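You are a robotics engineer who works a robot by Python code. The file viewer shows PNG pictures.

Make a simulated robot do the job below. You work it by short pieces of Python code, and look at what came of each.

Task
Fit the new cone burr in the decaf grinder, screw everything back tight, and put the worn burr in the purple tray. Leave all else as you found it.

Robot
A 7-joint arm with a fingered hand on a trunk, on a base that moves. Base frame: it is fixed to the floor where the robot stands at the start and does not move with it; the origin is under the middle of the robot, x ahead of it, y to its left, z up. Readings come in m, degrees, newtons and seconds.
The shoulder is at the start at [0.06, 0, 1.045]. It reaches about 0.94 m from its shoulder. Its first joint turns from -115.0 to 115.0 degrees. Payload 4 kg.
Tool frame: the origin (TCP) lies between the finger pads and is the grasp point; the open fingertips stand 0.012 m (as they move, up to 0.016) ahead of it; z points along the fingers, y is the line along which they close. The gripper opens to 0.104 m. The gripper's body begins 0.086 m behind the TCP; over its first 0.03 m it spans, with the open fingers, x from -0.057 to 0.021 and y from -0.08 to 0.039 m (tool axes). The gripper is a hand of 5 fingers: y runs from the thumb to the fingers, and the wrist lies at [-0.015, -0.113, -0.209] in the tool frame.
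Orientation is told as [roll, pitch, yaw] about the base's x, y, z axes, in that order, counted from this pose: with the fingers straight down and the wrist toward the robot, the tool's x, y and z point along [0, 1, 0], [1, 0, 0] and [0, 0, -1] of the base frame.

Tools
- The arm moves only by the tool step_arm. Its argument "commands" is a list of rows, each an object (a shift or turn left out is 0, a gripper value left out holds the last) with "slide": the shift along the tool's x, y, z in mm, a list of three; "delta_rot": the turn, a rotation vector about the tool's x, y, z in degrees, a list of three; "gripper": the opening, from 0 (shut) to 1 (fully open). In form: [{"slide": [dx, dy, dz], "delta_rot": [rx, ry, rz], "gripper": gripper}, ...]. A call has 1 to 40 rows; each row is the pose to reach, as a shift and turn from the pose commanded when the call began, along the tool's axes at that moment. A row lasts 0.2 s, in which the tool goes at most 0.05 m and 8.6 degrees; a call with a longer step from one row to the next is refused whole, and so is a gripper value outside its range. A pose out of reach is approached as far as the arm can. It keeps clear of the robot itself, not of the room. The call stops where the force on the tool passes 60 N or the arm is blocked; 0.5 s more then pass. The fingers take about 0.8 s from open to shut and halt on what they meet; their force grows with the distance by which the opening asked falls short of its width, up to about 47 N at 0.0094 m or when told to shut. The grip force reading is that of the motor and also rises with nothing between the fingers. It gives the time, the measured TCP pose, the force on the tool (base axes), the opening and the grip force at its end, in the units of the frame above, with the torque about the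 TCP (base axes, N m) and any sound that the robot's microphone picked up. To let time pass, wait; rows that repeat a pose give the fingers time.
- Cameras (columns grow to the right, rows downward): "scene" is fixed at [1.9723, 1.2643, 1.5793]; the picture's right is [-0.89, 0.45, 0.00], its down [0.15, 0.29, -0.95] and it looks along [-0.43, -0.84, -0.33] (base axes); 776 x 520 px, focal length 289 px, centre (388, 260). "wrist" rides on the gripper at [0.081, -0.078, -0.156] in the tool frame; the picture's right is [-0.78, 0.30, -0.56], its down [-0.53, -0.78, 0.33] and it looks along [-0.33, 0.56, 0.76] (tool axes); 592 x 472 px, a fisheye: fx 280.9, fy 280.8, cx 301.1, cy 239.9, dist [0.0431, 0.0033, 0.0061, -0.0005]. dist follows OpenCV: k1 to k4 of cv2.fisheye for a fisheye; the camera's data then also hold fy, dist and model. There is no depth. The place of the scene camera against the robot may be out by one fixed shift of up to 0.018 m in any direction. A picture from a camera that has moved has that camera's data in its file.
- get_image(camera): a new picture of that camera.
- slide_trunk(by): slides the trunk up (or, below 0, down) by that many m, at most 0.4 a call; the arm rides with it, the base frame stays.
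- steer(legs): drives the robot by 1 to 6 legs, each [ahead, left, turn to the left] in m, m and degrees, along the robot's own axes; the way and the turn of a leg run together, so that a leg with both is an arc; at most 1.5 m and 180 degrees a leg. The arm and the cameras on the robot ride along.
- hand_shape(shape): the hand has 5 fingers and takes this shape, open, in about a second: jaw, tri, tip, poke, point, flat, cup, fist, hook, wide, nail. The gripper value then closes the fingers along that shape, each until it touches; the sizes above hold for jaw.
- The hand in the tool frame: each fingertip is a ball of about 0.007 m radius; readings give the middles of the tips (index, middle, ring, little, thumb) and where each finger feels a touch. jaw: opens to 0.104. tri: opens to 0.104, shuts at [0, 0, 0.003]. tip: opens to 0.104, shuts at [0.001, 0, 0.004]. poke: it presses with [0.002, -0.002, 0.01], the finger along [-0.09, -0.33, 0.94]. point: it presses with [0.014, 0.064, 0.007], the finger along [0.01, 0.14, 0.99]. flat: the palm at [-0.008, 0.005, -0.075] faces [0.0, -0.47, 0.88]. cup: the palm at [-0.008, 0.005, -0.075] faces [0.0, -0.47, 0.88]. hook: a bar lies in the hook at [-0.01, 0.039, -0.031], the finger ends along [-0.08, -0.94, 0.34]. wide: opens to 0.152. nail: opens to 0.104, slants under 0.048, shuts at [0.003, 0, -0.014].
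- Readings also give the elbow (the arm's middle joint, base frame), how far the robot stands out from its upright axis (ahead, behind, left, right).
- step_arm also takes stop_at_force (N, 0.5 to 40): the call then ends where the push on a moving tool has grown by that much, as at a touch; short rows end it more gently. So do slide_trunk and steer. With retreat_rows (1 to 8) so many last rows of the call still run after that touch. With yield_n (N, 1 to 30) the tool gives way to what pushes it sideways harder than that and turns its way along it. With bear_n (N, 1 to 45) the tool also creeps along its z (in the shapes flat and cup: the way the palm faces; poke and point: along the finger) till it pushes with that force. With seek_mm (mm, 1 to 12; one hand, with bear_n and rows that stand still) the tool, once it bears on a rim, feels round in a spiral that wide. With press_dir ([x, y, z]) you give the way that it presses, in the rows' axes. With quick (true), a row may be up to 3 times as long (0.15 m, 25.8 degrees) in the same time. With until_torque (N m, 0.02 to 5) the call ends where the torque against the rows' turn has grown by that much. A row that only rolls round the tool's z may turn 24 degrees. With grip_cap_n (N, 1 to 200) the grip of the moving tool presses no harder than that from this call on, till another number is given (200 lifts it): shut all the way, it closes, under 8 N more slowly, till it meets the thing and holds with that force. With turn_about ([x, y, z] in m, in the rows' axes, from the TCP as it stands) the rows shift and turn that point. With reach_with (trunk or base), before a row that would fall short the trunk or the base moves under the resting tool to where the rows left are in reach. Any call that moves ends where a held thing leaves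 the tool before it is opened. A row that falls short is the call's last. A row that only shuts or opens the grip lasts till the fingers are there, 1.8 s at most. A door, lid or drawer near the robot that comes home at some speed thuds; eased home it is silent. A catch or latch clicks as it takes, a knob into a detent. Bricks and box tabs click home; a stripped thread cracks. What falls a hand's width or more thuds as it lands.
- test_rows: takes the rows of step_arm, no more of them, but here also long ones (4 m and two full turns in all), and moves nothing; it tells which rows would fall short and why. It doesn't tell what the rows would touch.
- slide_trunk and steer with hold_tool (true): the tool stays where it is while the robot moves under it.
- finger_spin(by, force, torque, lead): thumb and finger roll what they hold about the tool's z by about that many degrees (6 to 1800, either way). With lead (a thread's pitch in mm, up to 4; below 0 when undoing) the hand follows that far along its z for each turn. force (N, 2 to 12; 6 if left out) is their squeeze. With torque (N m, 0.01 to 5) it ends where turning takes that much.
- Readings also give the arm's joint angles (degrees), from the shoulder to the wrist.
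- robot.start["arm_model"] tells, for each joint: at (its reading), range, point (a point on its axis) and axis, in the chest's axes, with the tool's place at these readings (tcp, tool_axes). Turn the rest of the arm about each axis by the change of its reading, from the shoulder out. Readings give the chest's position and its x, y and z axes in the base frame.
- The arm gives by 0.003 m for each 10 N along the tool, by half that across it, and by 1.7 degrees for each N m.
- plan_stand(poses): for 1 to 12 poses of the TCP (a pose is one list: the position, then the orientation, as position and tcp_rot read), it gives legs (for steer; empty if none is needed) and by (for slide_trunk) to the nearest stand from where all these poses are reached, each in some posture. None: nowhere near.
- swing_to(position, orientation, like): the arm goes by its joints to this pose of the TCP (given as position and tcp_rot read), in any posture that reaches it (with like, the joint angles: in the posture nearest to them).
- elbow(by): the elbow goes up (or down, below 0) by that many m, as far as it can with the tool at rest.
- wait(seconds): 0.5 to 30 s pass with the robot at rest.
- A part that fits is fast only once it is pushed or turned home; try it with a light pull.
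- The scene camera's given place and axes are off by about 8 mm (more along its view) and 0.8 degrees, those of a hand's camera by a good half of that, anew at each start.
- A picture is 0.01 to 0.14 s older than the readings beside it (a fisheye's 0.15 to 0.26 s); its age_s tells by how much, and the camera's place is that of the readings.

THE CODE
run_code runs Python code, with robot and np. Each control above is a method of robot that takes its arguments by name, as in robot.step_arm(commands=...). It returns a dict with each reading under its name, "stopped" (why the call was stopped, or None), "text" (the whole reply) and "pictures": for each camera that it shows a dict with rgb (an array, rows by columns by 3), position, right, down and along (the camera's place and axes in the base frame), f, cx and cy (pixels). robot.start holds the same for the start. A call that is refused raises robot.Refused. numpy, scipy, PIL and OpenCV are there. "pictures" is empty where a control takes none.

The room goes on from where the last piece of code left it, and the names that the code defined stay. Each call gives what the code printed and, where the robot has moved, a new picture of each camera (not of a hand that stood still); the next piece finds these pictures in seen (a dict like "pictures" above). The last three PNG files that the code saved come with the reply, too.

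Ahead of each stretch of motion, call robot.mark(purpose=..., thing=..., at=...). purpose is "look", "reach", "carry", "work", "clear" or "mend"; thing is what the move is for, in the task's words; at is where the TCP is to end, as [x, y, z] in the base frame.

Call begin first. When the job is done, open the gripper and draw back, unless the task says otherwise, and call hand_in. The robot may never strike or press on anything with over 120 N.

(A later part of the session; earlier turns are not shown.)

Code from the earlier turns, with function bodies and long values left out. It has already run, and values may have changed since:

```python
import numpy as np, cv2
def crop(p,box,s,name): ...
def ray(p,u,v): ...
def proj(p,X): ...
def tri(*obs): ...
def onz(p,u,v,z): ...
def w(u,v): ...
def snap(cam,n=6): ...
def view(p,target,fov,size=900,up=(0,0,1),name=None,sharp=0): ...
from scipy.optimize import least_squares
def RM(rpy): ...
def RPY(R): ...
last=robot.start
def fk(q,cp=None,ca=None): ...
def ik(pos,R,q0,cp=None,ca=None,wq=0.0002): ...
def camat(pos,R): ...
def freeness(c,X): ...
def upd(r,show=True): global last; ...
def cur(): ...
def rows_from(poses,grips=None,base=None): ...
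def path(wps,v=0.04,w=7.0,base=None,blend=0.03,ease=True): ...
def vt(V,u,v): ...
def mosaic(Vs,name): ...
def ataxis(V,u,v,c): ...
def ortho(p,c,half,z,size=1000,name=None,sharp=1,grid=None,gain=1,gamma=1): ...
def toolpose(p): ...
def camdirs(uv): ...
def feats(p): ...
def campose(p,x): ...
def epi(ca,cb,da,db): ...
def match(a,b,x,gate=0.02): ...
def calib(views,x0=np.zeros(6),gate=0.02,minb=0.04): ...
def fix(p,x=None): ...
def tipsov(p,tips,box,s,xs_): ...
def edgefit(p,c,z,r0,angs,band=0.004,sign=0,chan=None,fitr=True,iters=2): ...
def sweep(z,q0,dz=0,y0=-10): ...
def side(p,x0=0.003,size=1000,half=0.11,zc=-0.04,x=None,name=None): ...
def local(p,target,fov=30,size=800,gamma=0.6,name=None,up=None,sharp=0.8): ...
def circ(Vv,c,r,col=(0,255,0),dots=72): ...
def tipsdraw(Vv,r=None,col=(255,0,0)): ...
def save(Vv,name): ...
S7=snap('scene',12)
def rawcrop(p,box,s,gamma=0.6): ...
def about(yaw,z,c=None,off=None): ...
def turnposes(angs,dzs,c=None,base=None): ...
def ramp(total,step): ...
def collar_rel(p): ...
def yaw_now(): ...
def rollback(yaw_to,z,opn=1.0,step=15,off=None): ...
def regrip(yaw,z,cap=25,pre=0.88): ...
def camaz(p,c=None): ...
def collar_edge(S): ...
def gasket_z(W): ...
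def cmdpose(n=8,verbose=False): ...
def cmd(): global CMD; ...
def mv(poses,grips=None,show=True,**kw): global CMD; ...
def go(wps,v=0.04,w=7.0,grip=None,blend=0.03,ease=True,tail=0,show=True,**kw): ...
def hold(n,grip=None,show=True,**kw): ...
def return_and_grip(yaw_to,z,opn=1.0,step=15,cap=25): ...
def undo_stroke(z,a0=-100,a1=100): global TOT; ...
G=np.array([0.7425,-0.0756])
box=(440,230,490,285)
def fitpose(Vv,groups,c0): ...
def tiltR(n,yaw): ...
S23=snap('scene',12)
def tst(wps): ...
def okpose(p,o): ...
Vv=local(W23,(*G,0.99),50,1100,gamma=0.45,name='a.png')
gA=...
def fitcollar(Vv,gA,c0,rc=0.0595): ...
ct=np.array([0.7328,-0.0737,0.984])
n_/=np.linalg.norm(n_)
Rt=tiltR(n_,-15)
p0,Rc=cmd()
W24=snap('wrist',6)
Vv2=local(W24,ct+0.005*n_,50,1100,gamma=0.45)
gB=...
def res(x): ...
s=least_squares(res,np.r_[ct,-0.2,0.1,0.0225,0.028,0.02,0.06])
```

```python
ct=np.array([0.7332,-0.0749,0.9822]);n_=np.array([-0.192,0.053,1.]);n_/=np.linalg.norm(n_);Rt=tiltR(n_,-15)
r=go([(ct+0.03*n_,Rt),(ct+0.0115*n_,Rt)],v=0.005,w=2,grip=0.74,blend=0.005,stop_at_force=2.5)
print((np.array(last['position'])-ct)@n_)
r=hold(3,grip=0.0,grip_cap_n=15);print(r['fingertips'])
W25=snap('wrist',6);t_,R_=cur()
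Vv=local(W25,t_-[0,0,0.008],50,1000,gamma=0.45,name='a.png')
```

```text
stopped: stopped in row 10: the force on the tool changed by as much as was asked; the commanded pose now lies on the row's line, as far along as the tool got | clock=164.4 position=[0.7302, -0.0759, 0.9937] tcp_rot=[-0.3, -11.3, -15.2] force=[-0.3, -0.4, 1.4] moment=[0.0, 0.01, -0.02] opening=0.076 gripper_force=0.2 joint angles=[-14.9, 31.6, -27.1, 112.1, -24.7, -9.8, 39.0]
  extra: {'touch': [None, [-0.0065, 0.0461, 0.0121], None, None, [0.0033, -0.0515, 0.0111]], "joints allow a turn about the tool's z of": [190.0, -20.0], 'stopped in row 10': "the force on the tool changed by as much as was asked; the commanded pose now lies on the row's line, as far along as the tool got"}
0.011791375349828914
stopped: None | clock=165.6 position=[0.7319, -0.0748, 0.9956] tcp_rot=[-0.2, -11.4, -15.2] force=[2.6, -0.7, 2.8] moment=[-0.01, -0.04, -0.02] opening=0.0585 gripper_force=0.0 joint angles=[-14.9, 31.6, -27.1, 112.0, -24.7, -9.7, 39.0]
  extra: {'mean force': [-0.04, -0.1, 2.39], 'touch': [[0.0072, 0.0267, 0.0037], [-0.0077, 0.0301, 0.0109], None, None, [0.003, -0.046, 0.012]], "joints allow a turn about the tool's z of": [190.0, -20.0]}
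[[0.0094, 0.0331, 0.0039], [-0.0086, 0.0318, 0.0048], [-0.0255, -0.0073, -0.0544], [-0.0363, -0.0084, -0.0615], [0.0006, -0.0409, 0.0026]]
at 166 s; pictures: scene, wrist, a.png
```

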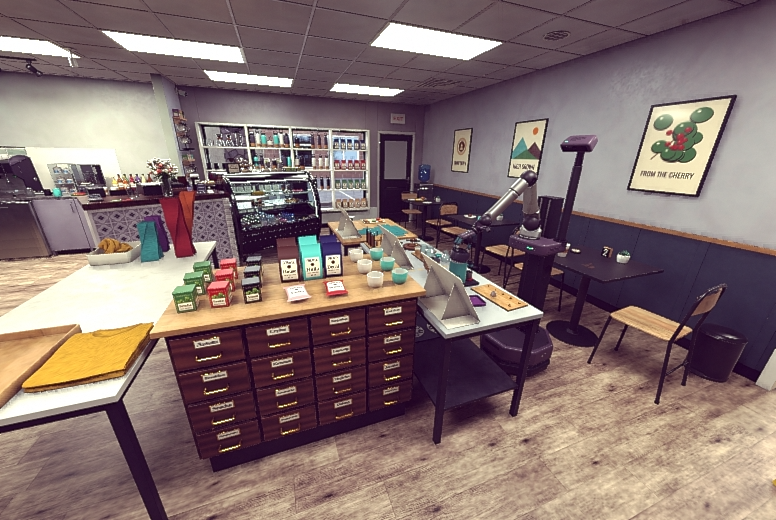

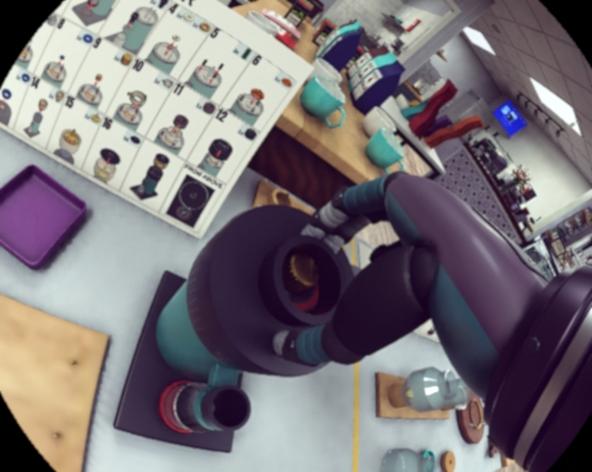

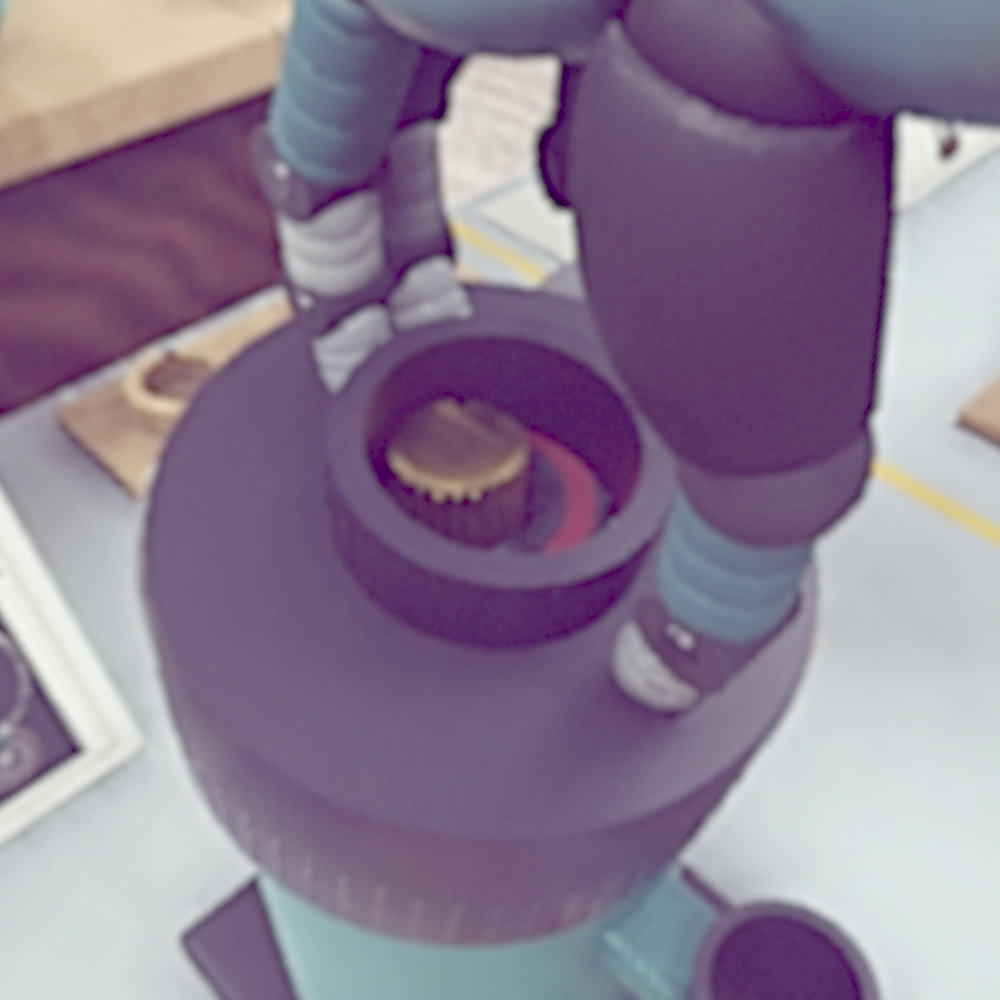

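```python
p0,Rc=cmd();print(p0,(p0-ct)@n_)
pg=ct+0.0145*n_
r=mv([(pg,Rt)]*4,[0.0]*4,grip_cap_n=15);print(r['fingertips'])
W25=snap('wrist',6);t_,R_=cur()
Vv=local(W25,t_-[0,0,0.008],50,1000,gamma=0.45,name='a.png')
```

```text
[ 0.7309 -0.0742  0.9945] 0.012581874562020584
stopped: None | clock=167.0 position=[0.7312, -0.0731, 0.9959] tcp_rot=[-0.3, -11.3, -15.2] force=[0.8, 0.0, -1.4] moment=[0.02, 0.02, 0.01] opening=0.0478 gripper_force=14.8 joint angles=[-15.2, 31.4, -27.1, 112.1, -24.6, -9.4, 38.9]
  extra: {'mean force': [-0.05, -0.7, -1.51], 'touch': [[0.008, 0.0276, 0.0034], [-0.0068, 0.0284, 0.0048], None, None, [-0.0003, -0.0295, 0.0033]], "joints allow a turn about the tool's z of": [190.0, -20.0]}
[[0.0088, 0.0317, 0.0039], [-0.0085, 0.0296, 0.0039], [-0.0245, -0.0069, -0.0608], [-0.0363, -0.0083, -0.0674], [0.0003, -0.0319, 0.002]]
at 167 s; pictures: scene, wrist, a.png
```

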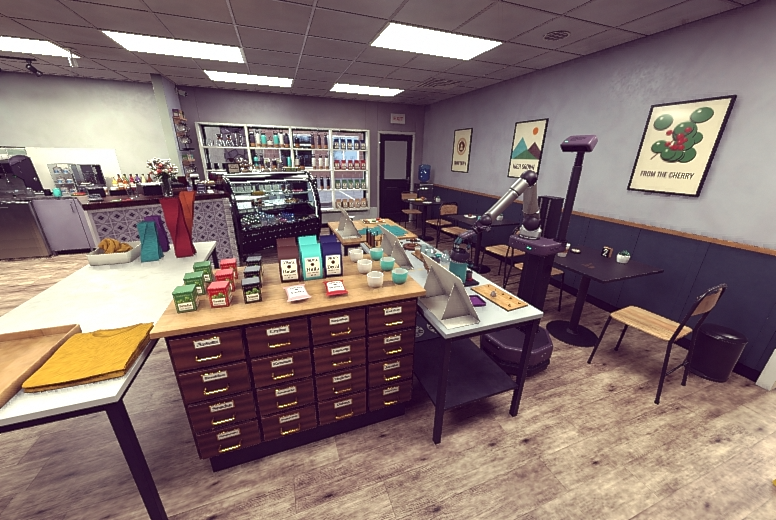

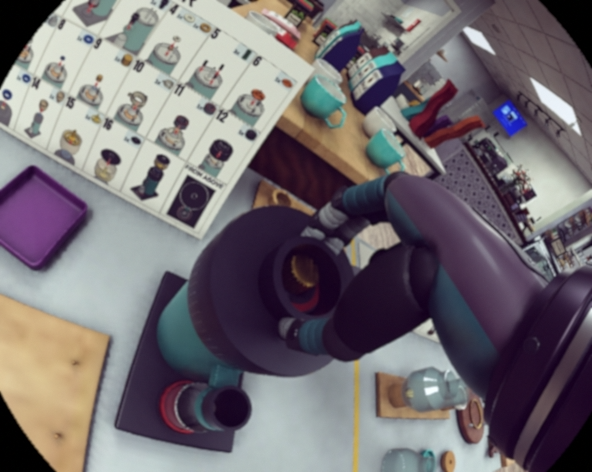

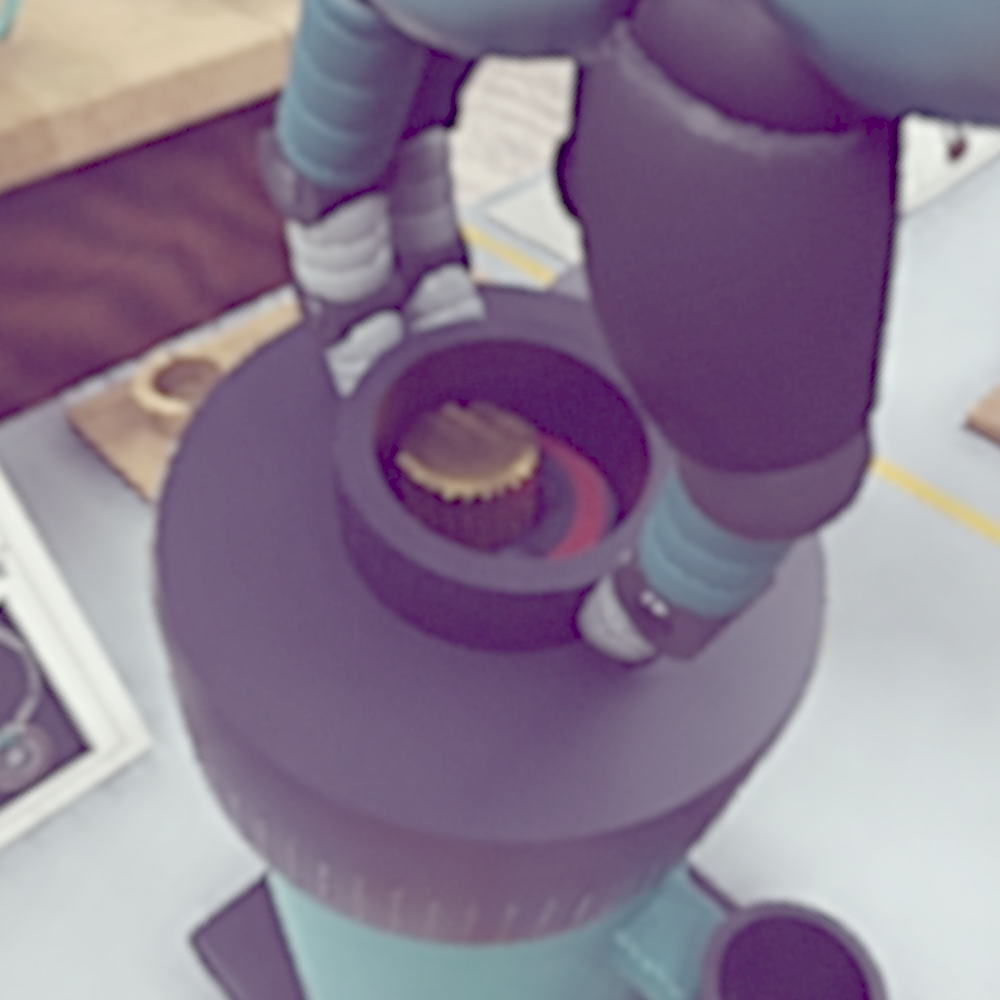

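```python
robot.mark(purpose='carry',thing='grinder collar',at=[0.60,-0.25,0.83])
r=go([((0.7422,-0.0756,1.017),(0,0,-15)),((0.7422,-0.0756,1.04),(0,0,-15))],v=0.005,w=2,blend=0.004,stop_at_force=5);print(r['fingertips'])
W26=snap('wrist',6);t_,R_=cur()
def handdiff(A,B,bx=(170,190,380,390),s=3,name='b.png'):
    d=np.clip(128+3*(B['fl']-A['fl']),0,255).astype(np.uint8)
    mosaic([rawcrop(A,bx,s,0.5),rawcrop(B,bx,s,0.5),rawcrop({'rgb':d},bx,s,1)],name)
handdiff(W25,W26)
```

```text
stopped: stopped in row 5: the force on the tool changed by as much as was asked; the commanded pose now lies on the row's line, as far along as the tool got | clock=168.5 position=[0.7394, -0.0753, 1.005] tcp_rot=[0.0, -6.1, -14.9] force=[5.4, -1.6, -2.9] moment=[0.05, 0.17, -0.01] opening=0.0426 gripper_force=15.1 joint angles=[0.1, 28.9, -9.4, 106.6, -32.3, 2.3, 40.3]
  extra: {'touch': [[0.0087, 0.0299, 0.0038], [-0.0078, 0.0295, 0.0066], None, None, [0.0001, -0.0261, 0.0027]], "joints allow a turn about the tool's z of": [180.0, -200.0], 'stopped in row 5': "the force on the tool changed by as much as was asked; the commanded pose now lies on the row's line, as far along as the tool got"}
[[0.0106, 0.0307, 0.0038], [-0.0087, 0.0317, 0.0051], [-0.0246, -0.0044, -0.0661], [-0.0368, -0.005, -0.0712], [0.0006, -0.0279, 0.003]]
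at 169 s; pictures: scene, wrist, b.png
```

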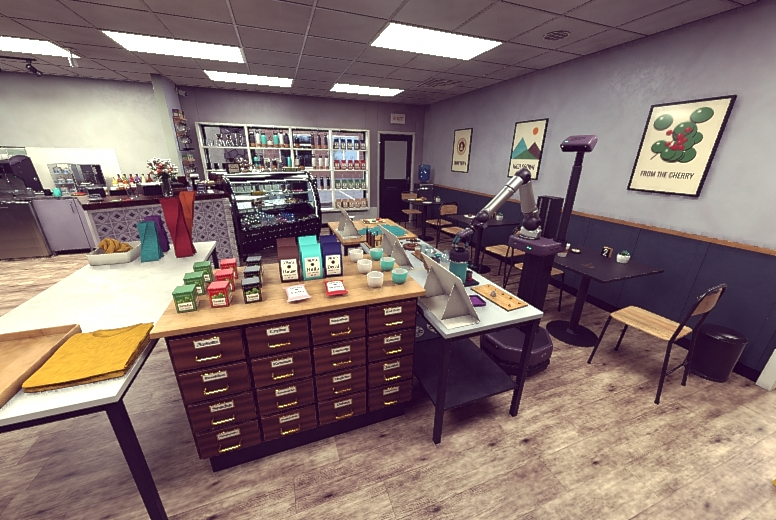

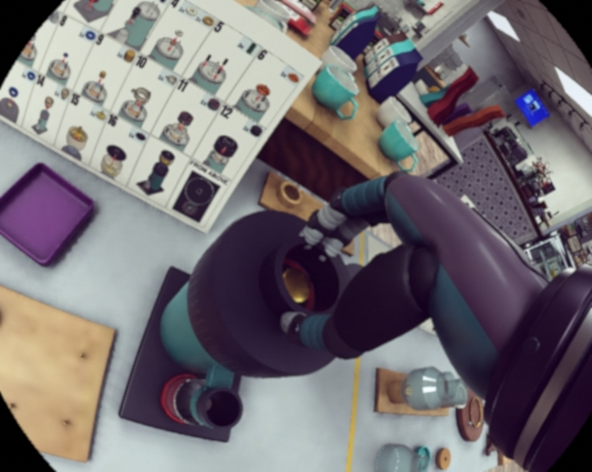

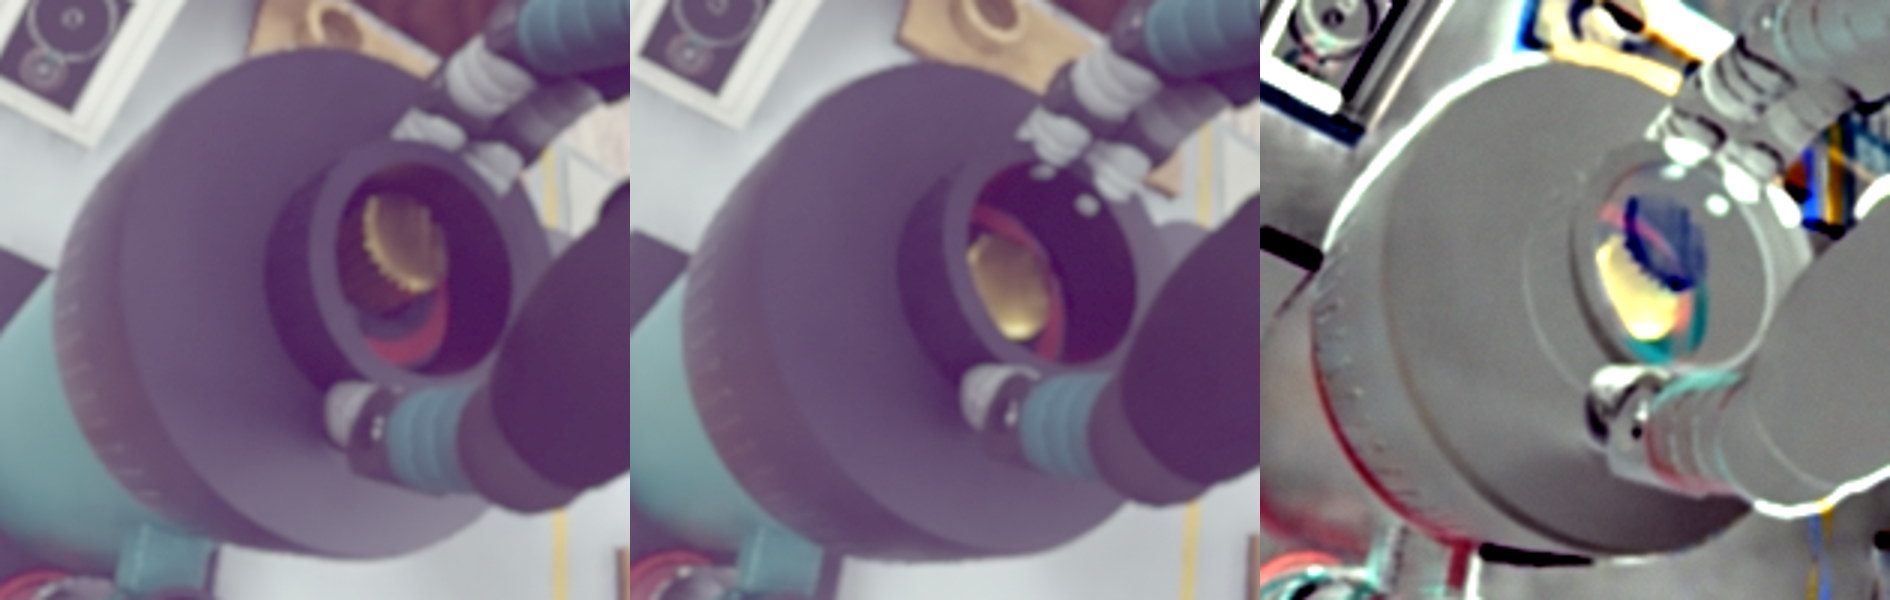

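```python
S26=snap('scene',12)
Vv=local(W26,(*G,0.99),50,1100,gamma=0.45);circ(Vv,(*G,0.990),0.0603);circ(Vv,(*G,1.0108),0.029);circ(Vv,(*G,1.0108),0.023);circ(Vv,(*G,0.990),0.029);circ(Vv,(*G,0.936),0.061);save(Vv,'a.png')
mosaic([rawcrop(S,box,12,0.7) for S in (S7,S23,S26)],'b.png');print(collar_edge(S26).round(2))
```

```text
[2.89 2.96 3.62 2.8  3.99 3.55 4.47 4.28 3.18 2.6  2.45 3.55]
at 169 s; pictures: a.png, b.png
```

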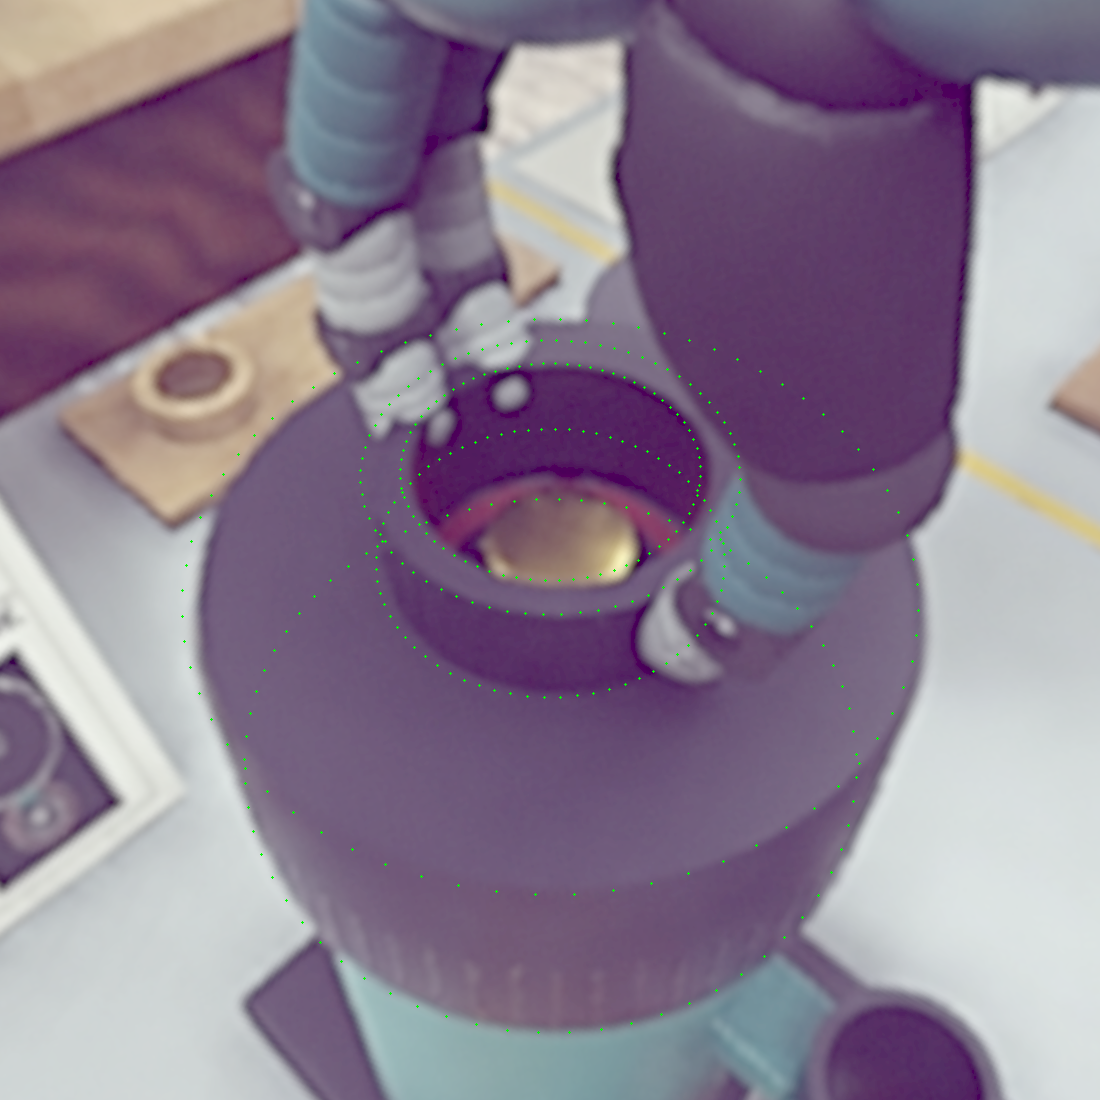

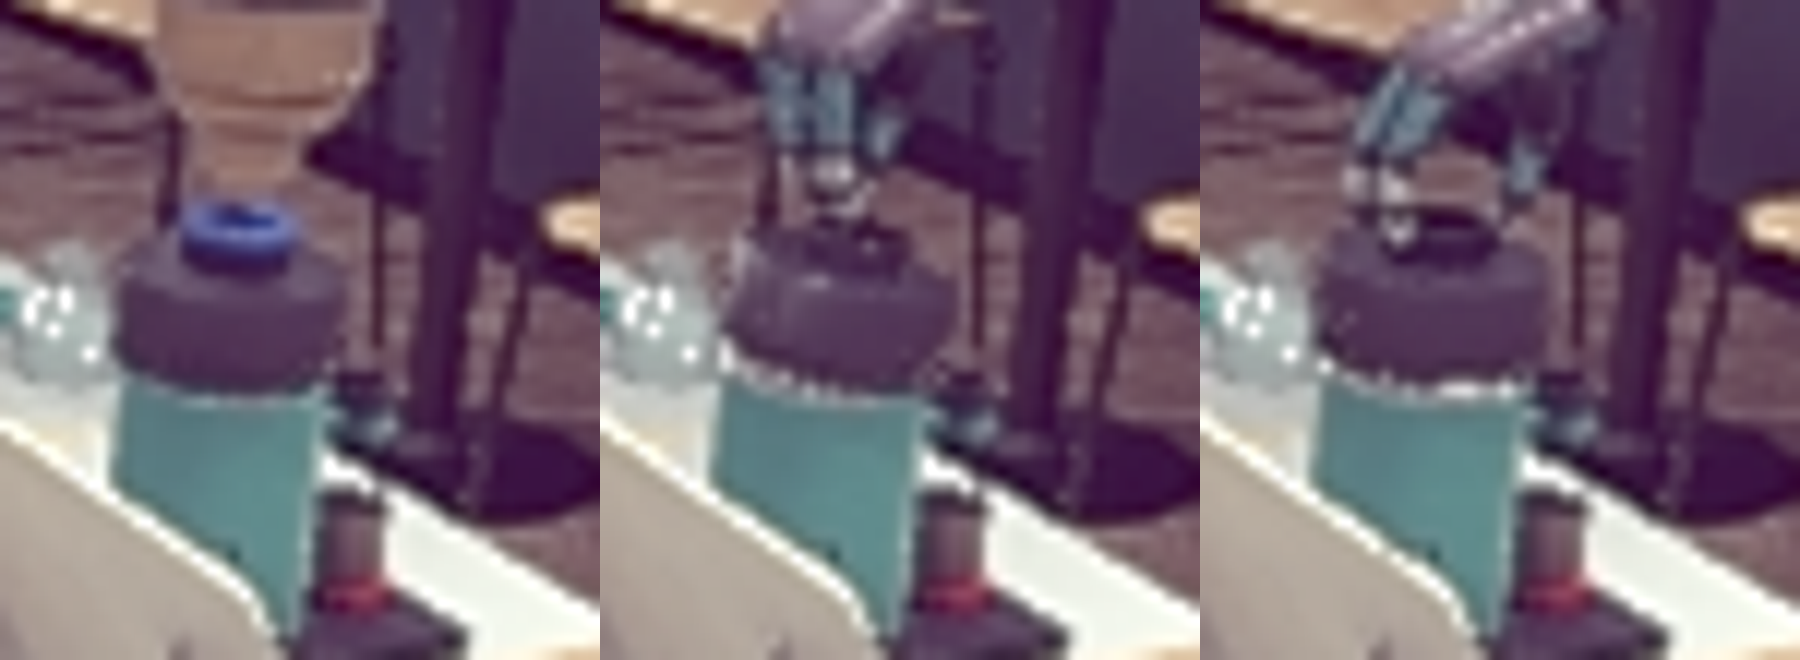

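```python
robot.mark(purpose='mend',thing='grinder collar',at=[*G,1.004])
p0,Rc=cmd();print(p0)
G=np.array([0.7425,-0.0758])
poses=[(p0,Rc)]*2+path([((*G,1.0055),(0,0,-30))],v=0.004,w=4,base=(p0,Rc))
r=mv(poses,[0.6]+[0.72]*(len(poses)-1))
W27=snap('wrist',4)
Vv=local(W27,(*G,0.99),50,1000,gamma=0.45);circ(Vv,(*G,0.990),0.0603);circ(Vv,(*G,1.0108),0.029);circ(Vv,(*G,1.0108),0.023);circ(Vv,(*G,0.990),0.029);circ(Vv,(*G,0.936),0.061);save(Vv,'a.png')
```

```text
[ 0.738  -0.0749  1.0056]
stopped: None | clock=172.8 position=[0.7417, -0.0755, 1.0063] tcp_rot=[-0.1, -0.2, -29.9] force=[0.1, -0.5, 0.5] moment=[-0.01, 0.04, -0.01] opening=0.0738 gripper_force=0.1 joint angles=[-8.1, 31.6, -16.0, 100.2, -26.2, 17.2, 49.8]
  extra: {"joints allow a turn about the tool's z of": [140.0, -170.0]}
at 173 s; pictures: scene, wrist, a.png
```

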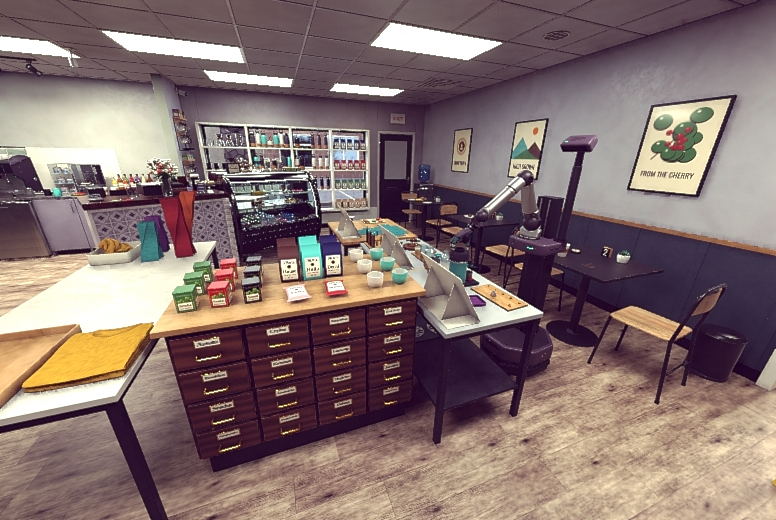

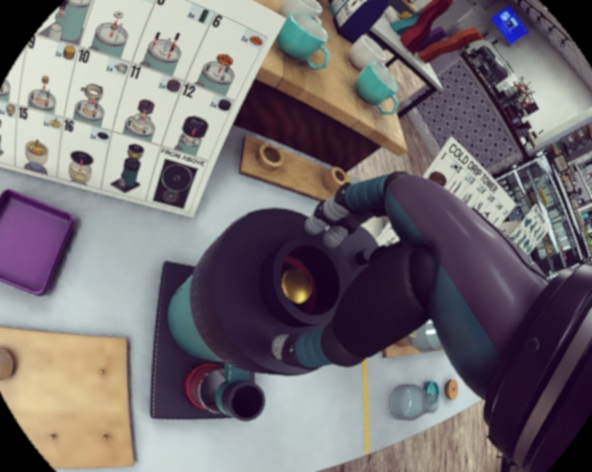

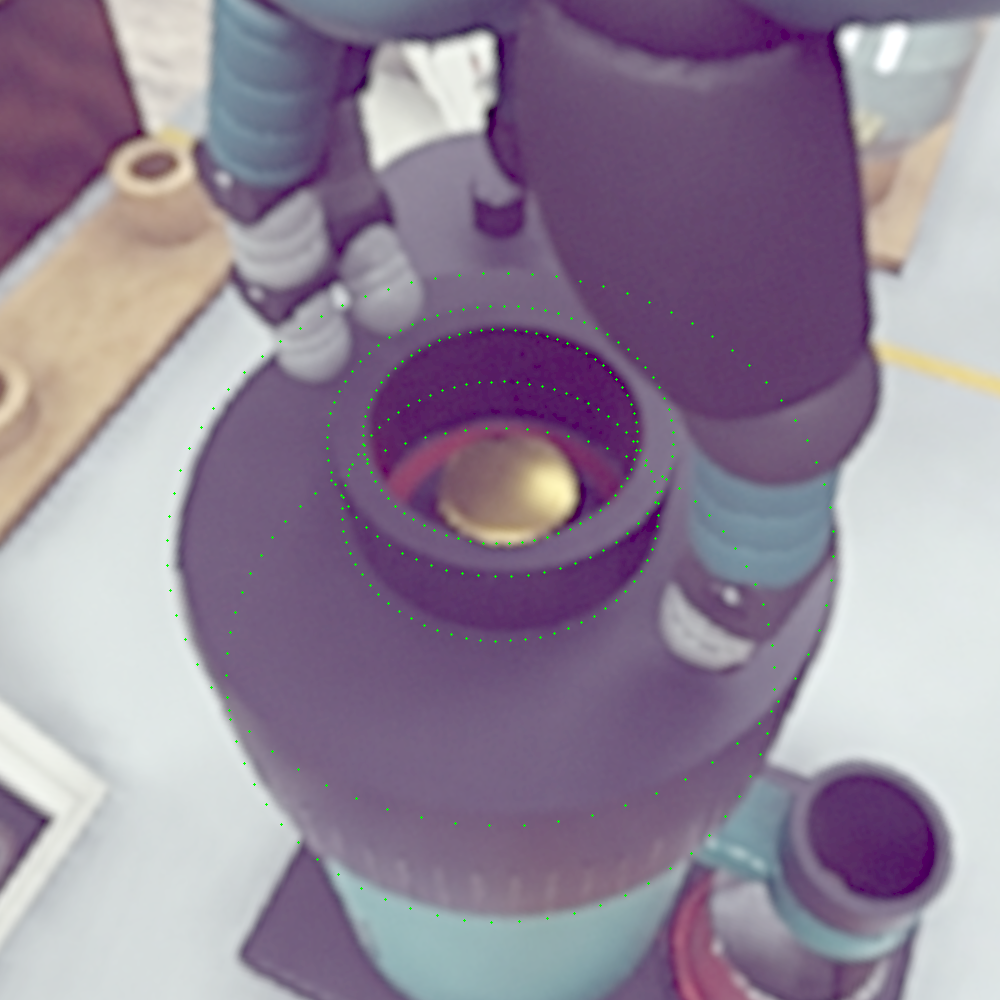

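```python
G=np.array([0.7423,-0.0759])
r=mv([(np.r_[G,1.0033],RM((0,0,-30)))]*4,[0.66,0,0,0],grip_cap_n=11);print(r['fingertips'])
W28=snap('wrist',4)
robot.mark(purpose='work',thing='grinder collar',at=[*G,1.02])
s_=ramp(45,6)
poses=[(np.r_[G,1.0033+0.0025*s],RM((0,0,-30+45*s))) for s in s_]
r=mv(poses,until_torque=0.6)
r=go([((*G,1.025),(0,0,15))],v=0.003,stop_at_force=4);print(r['fingertips'])
W29=snap('wrist',4);handdiff(W28,W29)
```

```text
stopped: None | clock=174.7 position=[0.7429, -0.078, 1.0039] tcp_rot=[-0.2, -0.2, -29.9] force=[0.4, -0.7, -0.1] moment=[0.04, 0.01, -0.01] opening=0.0511 gripper_force=10.9 joint angles=[-8.1, 31.9, -16.2, 100.2, -26.3, 16.8, 49.9]
  extra: {'mean force': [0.3, -0.55, -0.13], 'touch': [[0.0077, 0.0282, 0.0031], [-0.0078, 0.0281, 0.0047], None, None, [-0.0004, -0.0276, 0.0034]], "joints allow a turn about the tool's z of": [140.0, -170.0]}
[[0.009, 0.0328, 0.0049], [-0.0088, 0.0322, 0.0045], [-0.0249, -0.0081, -0.0617], [-0.0361, -0.0089, -0.0671], [0.0002, -0.0343, 0.0027]]
stopped: None | clock=178.5 position=[0.7423, -0.078, 1.005] tcp_rot=[-0.2, 0.1, 14.1] force=[1.0, 1.1, -2.8] moment=[0.05, 0.07, -0.36] opening=0.0499 gripper_force=11.1 joint angles=[46.5, 40.1, 43.3, 97.0, -22.7, 19.4, -13.3]
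  extra: {'touch': [[0.008, 0.0292, 0.0043], [-0.0072, 0.0291, 0.0038], None, None, [-0.0012, -0.0279, 0.0027]], "joints allow a turn about the tool's z of": [190.0, -130.0]}
stopped: stopped in row 4: the force on the tool changed by as much as was asked; the commanded pose now lies on the row's line, as far along as the tool got | clock=179.7 position=[0.7423, -0.0768, 1.0072] tcp_rot=[-0.2, 0.1, 14.5] force=[0.8, 1.1, 1.7] moment=[-0.04, -0.07, -0.01] opening=0.0468 gripper_force=10.2 joint angles=[46.8, 40.2, 43.8, 96.8, -22.7, 19.9, -13.9]
  extra: {'touch': [[0.009, 0.0275, 0.0035], [-0.0061, 0.0291, 0.0078], None, None, [-0.0013, -0.0282, 0.0023]], "joints allow a turn about the tool's z of": [190.0, -130.0], 'stopped in row 4': "the force on the tool changed by as much as was asked; the commanded pose now lies on the row's line, as far along as the tool got"}
[[0.0107, 0.0298, 0.0033], [-0.0087, 0.0314, 0.0039], [-0.0248, -0.0039, -0.0663], [-0.0371, -0.0051, -0.0711], [-0.0002, -0.0302, 0.0014]]
at 180 s; pictures: scene, wrist, b.png
```

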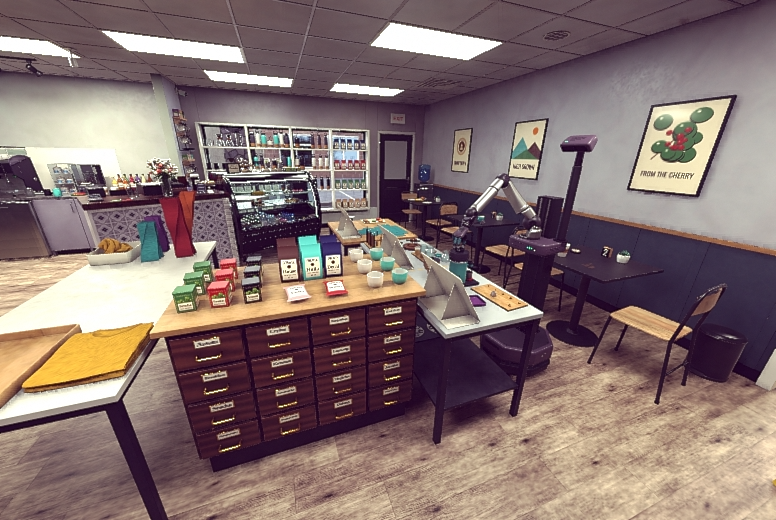

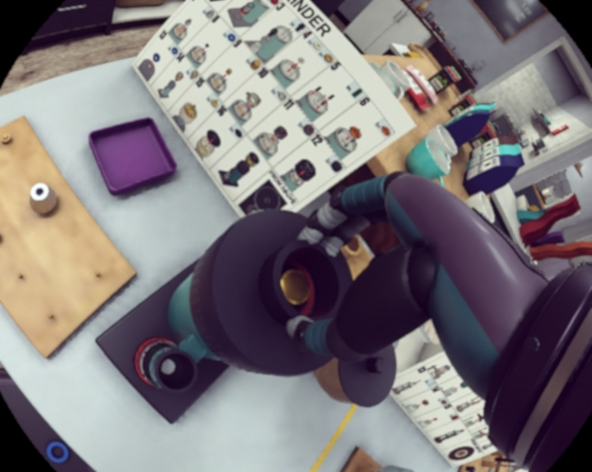

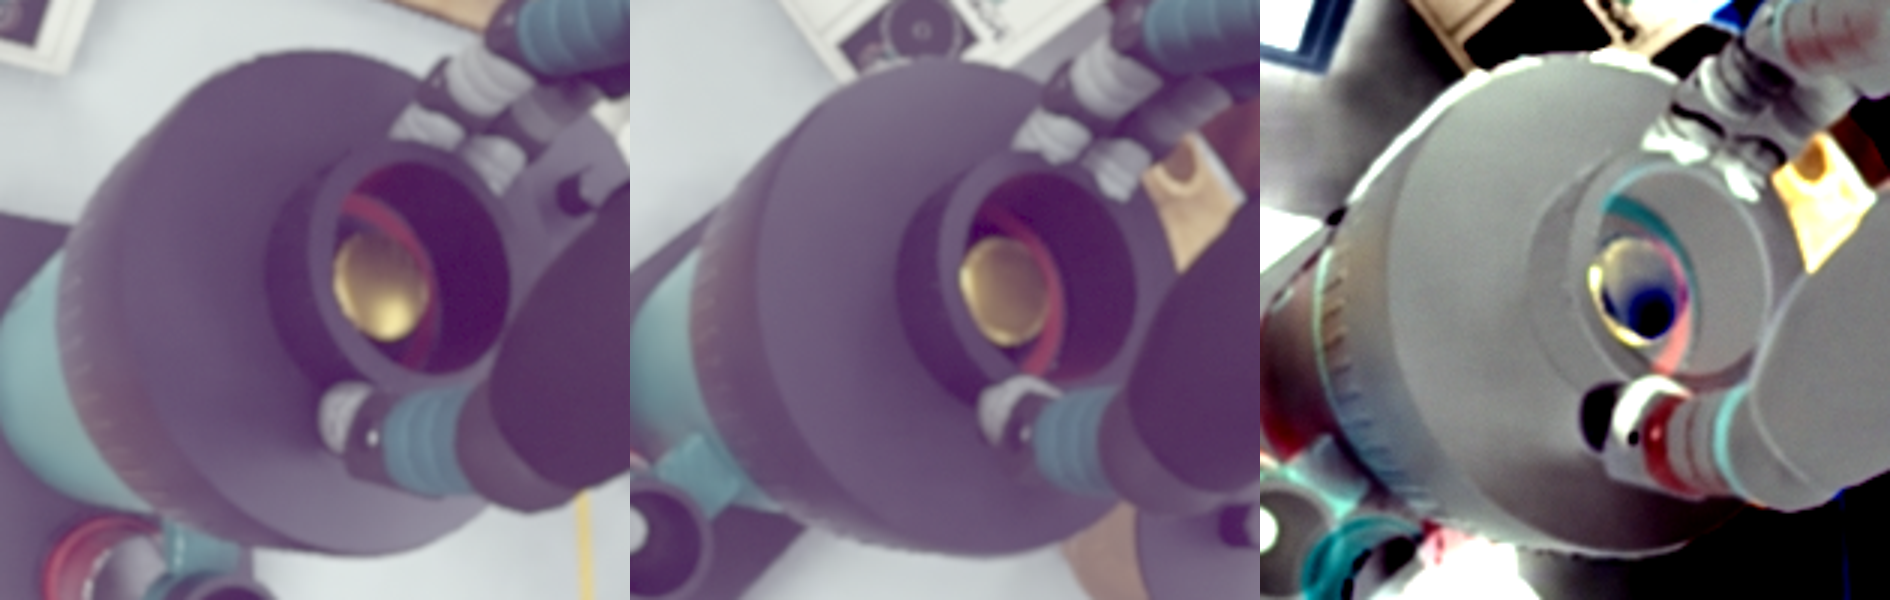

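```python
print(last['text'][-300:])
robot.mark(purpose='mend',thing='grinder collar',at=[*G,1.003])
p0,Rc=cmd();print(p0)
poses=[(p0,Rc)]*2+path([((*G,1.0030),(0,0,-40))],v=0.004,w=8,base=(p0,Rc));n_o=len(poses)
poses+=poses[-1:]*3
r=mv(poses,[0.62]+[0.70]*(n_o-1)+[0.0]*3,grip_cap_n=18);print(r['fingertips'])
W28=snap('wrist',4)
for a in (-30,-15,5):
    r=go([((*G,1.0030),(0,0,a))],w=5,ease=False,until_torque=0.9)
    if r['stopped']: break
W29=snap('wrist',4);handdiff(W28,W29)
```

```text
ut: [0.678, 0.276, 0.276, 0.276]
chest position: [0.1344, 0.0001, 1.1443]
chest axes: [[1.0, 0.0009, -0.0015], [-0.0009, 1.0, 0.0], [0.0015, 0.0, 1.0]]
stopped in row 4: the force on the tool changed by as much as was asked; the commanded pose now lies on the row's line, as far along as the tool got
[ 0.7424 -0.0761  1.0061]
stopped: None | clock=185.2 position=[0.7414, -0.076, 1.002] tcp_rot=[-0.3, 0.0, -40.2] force=[0.1, -0.5, 0.3] moment=[-0.05, 0.0, -0.01] opening=0.0488 gripper_force=18.5 joint angles=[-17.6, 34.5, -25.8, 98.4, -23.5, 22.1, 59.5]
  extra: {'mean force': [0.6, -1.07, 0.2], 'touch': [[0.0093, 0.0283, 0.0047], [-0.0079, 0.0282, 0.0035], None, None, [0.0005, -0.028, 0.0025]], "joints allow a turn about the tool's z of": [130.0, -190.0]}
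[[0.0094, 0.0332, 0.0045], [-0.009, 0.0325, 0.0033], [-0.0252, -0.0064, -0.0636], [-0.0362, -0.0071, -0.0694], [0.0, -0.0331, 0.0019]]
stopped: None | clock=186.3 position=[0.7415, -0.0762, 1.0018] tcp_rot=[-0.2, 0.1, -30.3] force=[1.1, -1.8, 3.0] moment=[0.01, -0.03, -0.05] opening=0.0488 gripper_force=18.0 joint angles=[-9.8, 32.3, -18.2, 100.0, -23.6, 17.0, 48.2]
  extra: {'touch': [[0.0087, 0.0272, 0.0035], [-0.0085, 0.028, 0.0036], None, None, [0.0009, -0.028, 0.0026]], "joints allow a turn about the tool's z of": [140.0, -180.0]}
stopped: None | clock=187.3 position=[0.7425, -0.0755, 1.0034] tcp_rot=[-0.2, 0.2, -15.0] force=[0.1, 0.0, 0.6] moment=[-0.03, -0.05, -0.04] opening=0.0487 gripper_force=17.1 joint angles=[8.9, 30.5, 1.1, 101.0, -22.3, 12.8, 27.1]
  extra: {'touch': [[0.0095, 0.028, 0.0039], [-0.0077, 0.028, 0.0038], None, None, [0.0003, -0.0276, 0.0031]], "joints allow a turn about the tool's z of": [160.0, -160.0]}
stopped: None | clock=189.2 position=[0.7427, -0.0755, 1.0034] tcp_rot=[-0.1, 0.1, 5.0] force=[1.7, -1.4, 0.1] moment=[-0.01, 0.01, 0.0] opening=0.0487 gripper_force=17.8 joint angles=[36.9, 35.3, 31.6, 99.1, -21.0, 14.9, -2.2]
  extra: {'touch': [[0.0092, 0.0275, 0.0034], [-0.0078, 0.0281, 0.0036], None, None, [0.0016, -0.0278, 0.0031]], "joints allow a turn about the tool's z of": [180.0, -140.0]}
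at 189 s; pictures: scene, wrist, b.png
```

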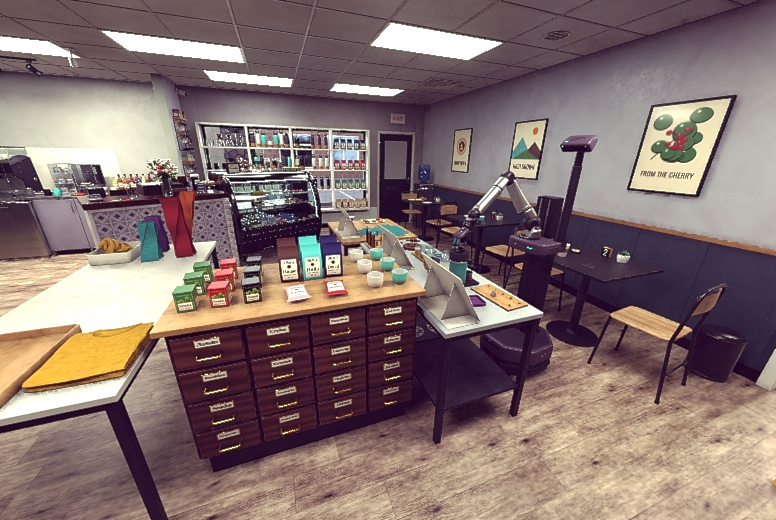

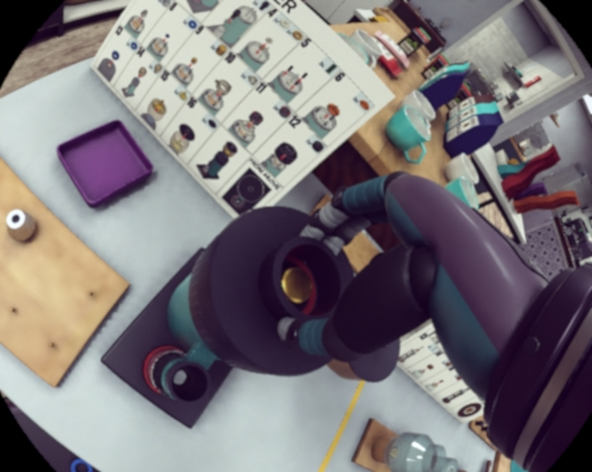

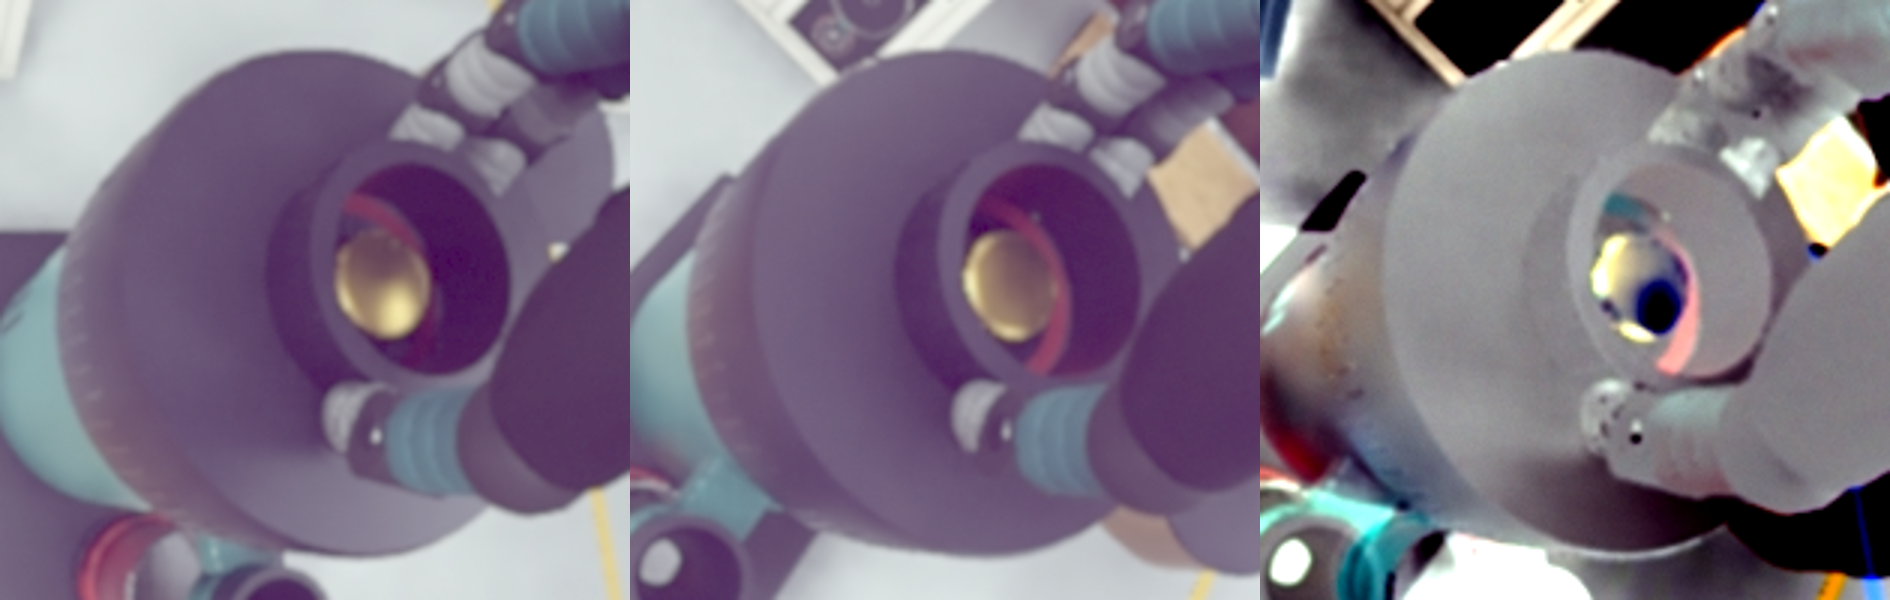

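```python
robot.mark(purpose='work',thing='grinder collar',at=[*G,1.02])
r=go([((*G,1.0070),(0,0,5))],v=0.002,ease=False,tail=2);print(r['fingertips'])
W30=snap('wrist',4);handdiff(W29,W30)
```

```text
stopped: None | clock=190.2 position=[0.742, -0.0762, 1.0058] tcp_rot=[-0.1, 0.1, 5.1] force=[1.0, -0.2, -2.6] moment=[-0.02, -0.05, -0.03] opening=0.0486 gripper_force=18.1 joint angles=[37.1, 35.1, 31.9, 99.2, -20.9, 15.2, -2.4]
  extra: {'mean force': [0.54, 0.3, -2.27], 'touch': [[0.0092, 0.0284, 0.0043], [-0.008, 0.0277, 0.0037], None, None, [0.0006, -0.0278, 0.0032]], "joints allow a turn about the tool's z of": [180.0, -140.0]}
[[0.0097, 0.0318, 0.004], [-0.009, 0.0325, 0.0033], [-0.0245, -0.0055, -0.0651], [-0.0362, -0.0064, -0.0706], [0.0, -0.0331, 0.0019]]
at 190 s; pictures: scene, wrist, b.png
```

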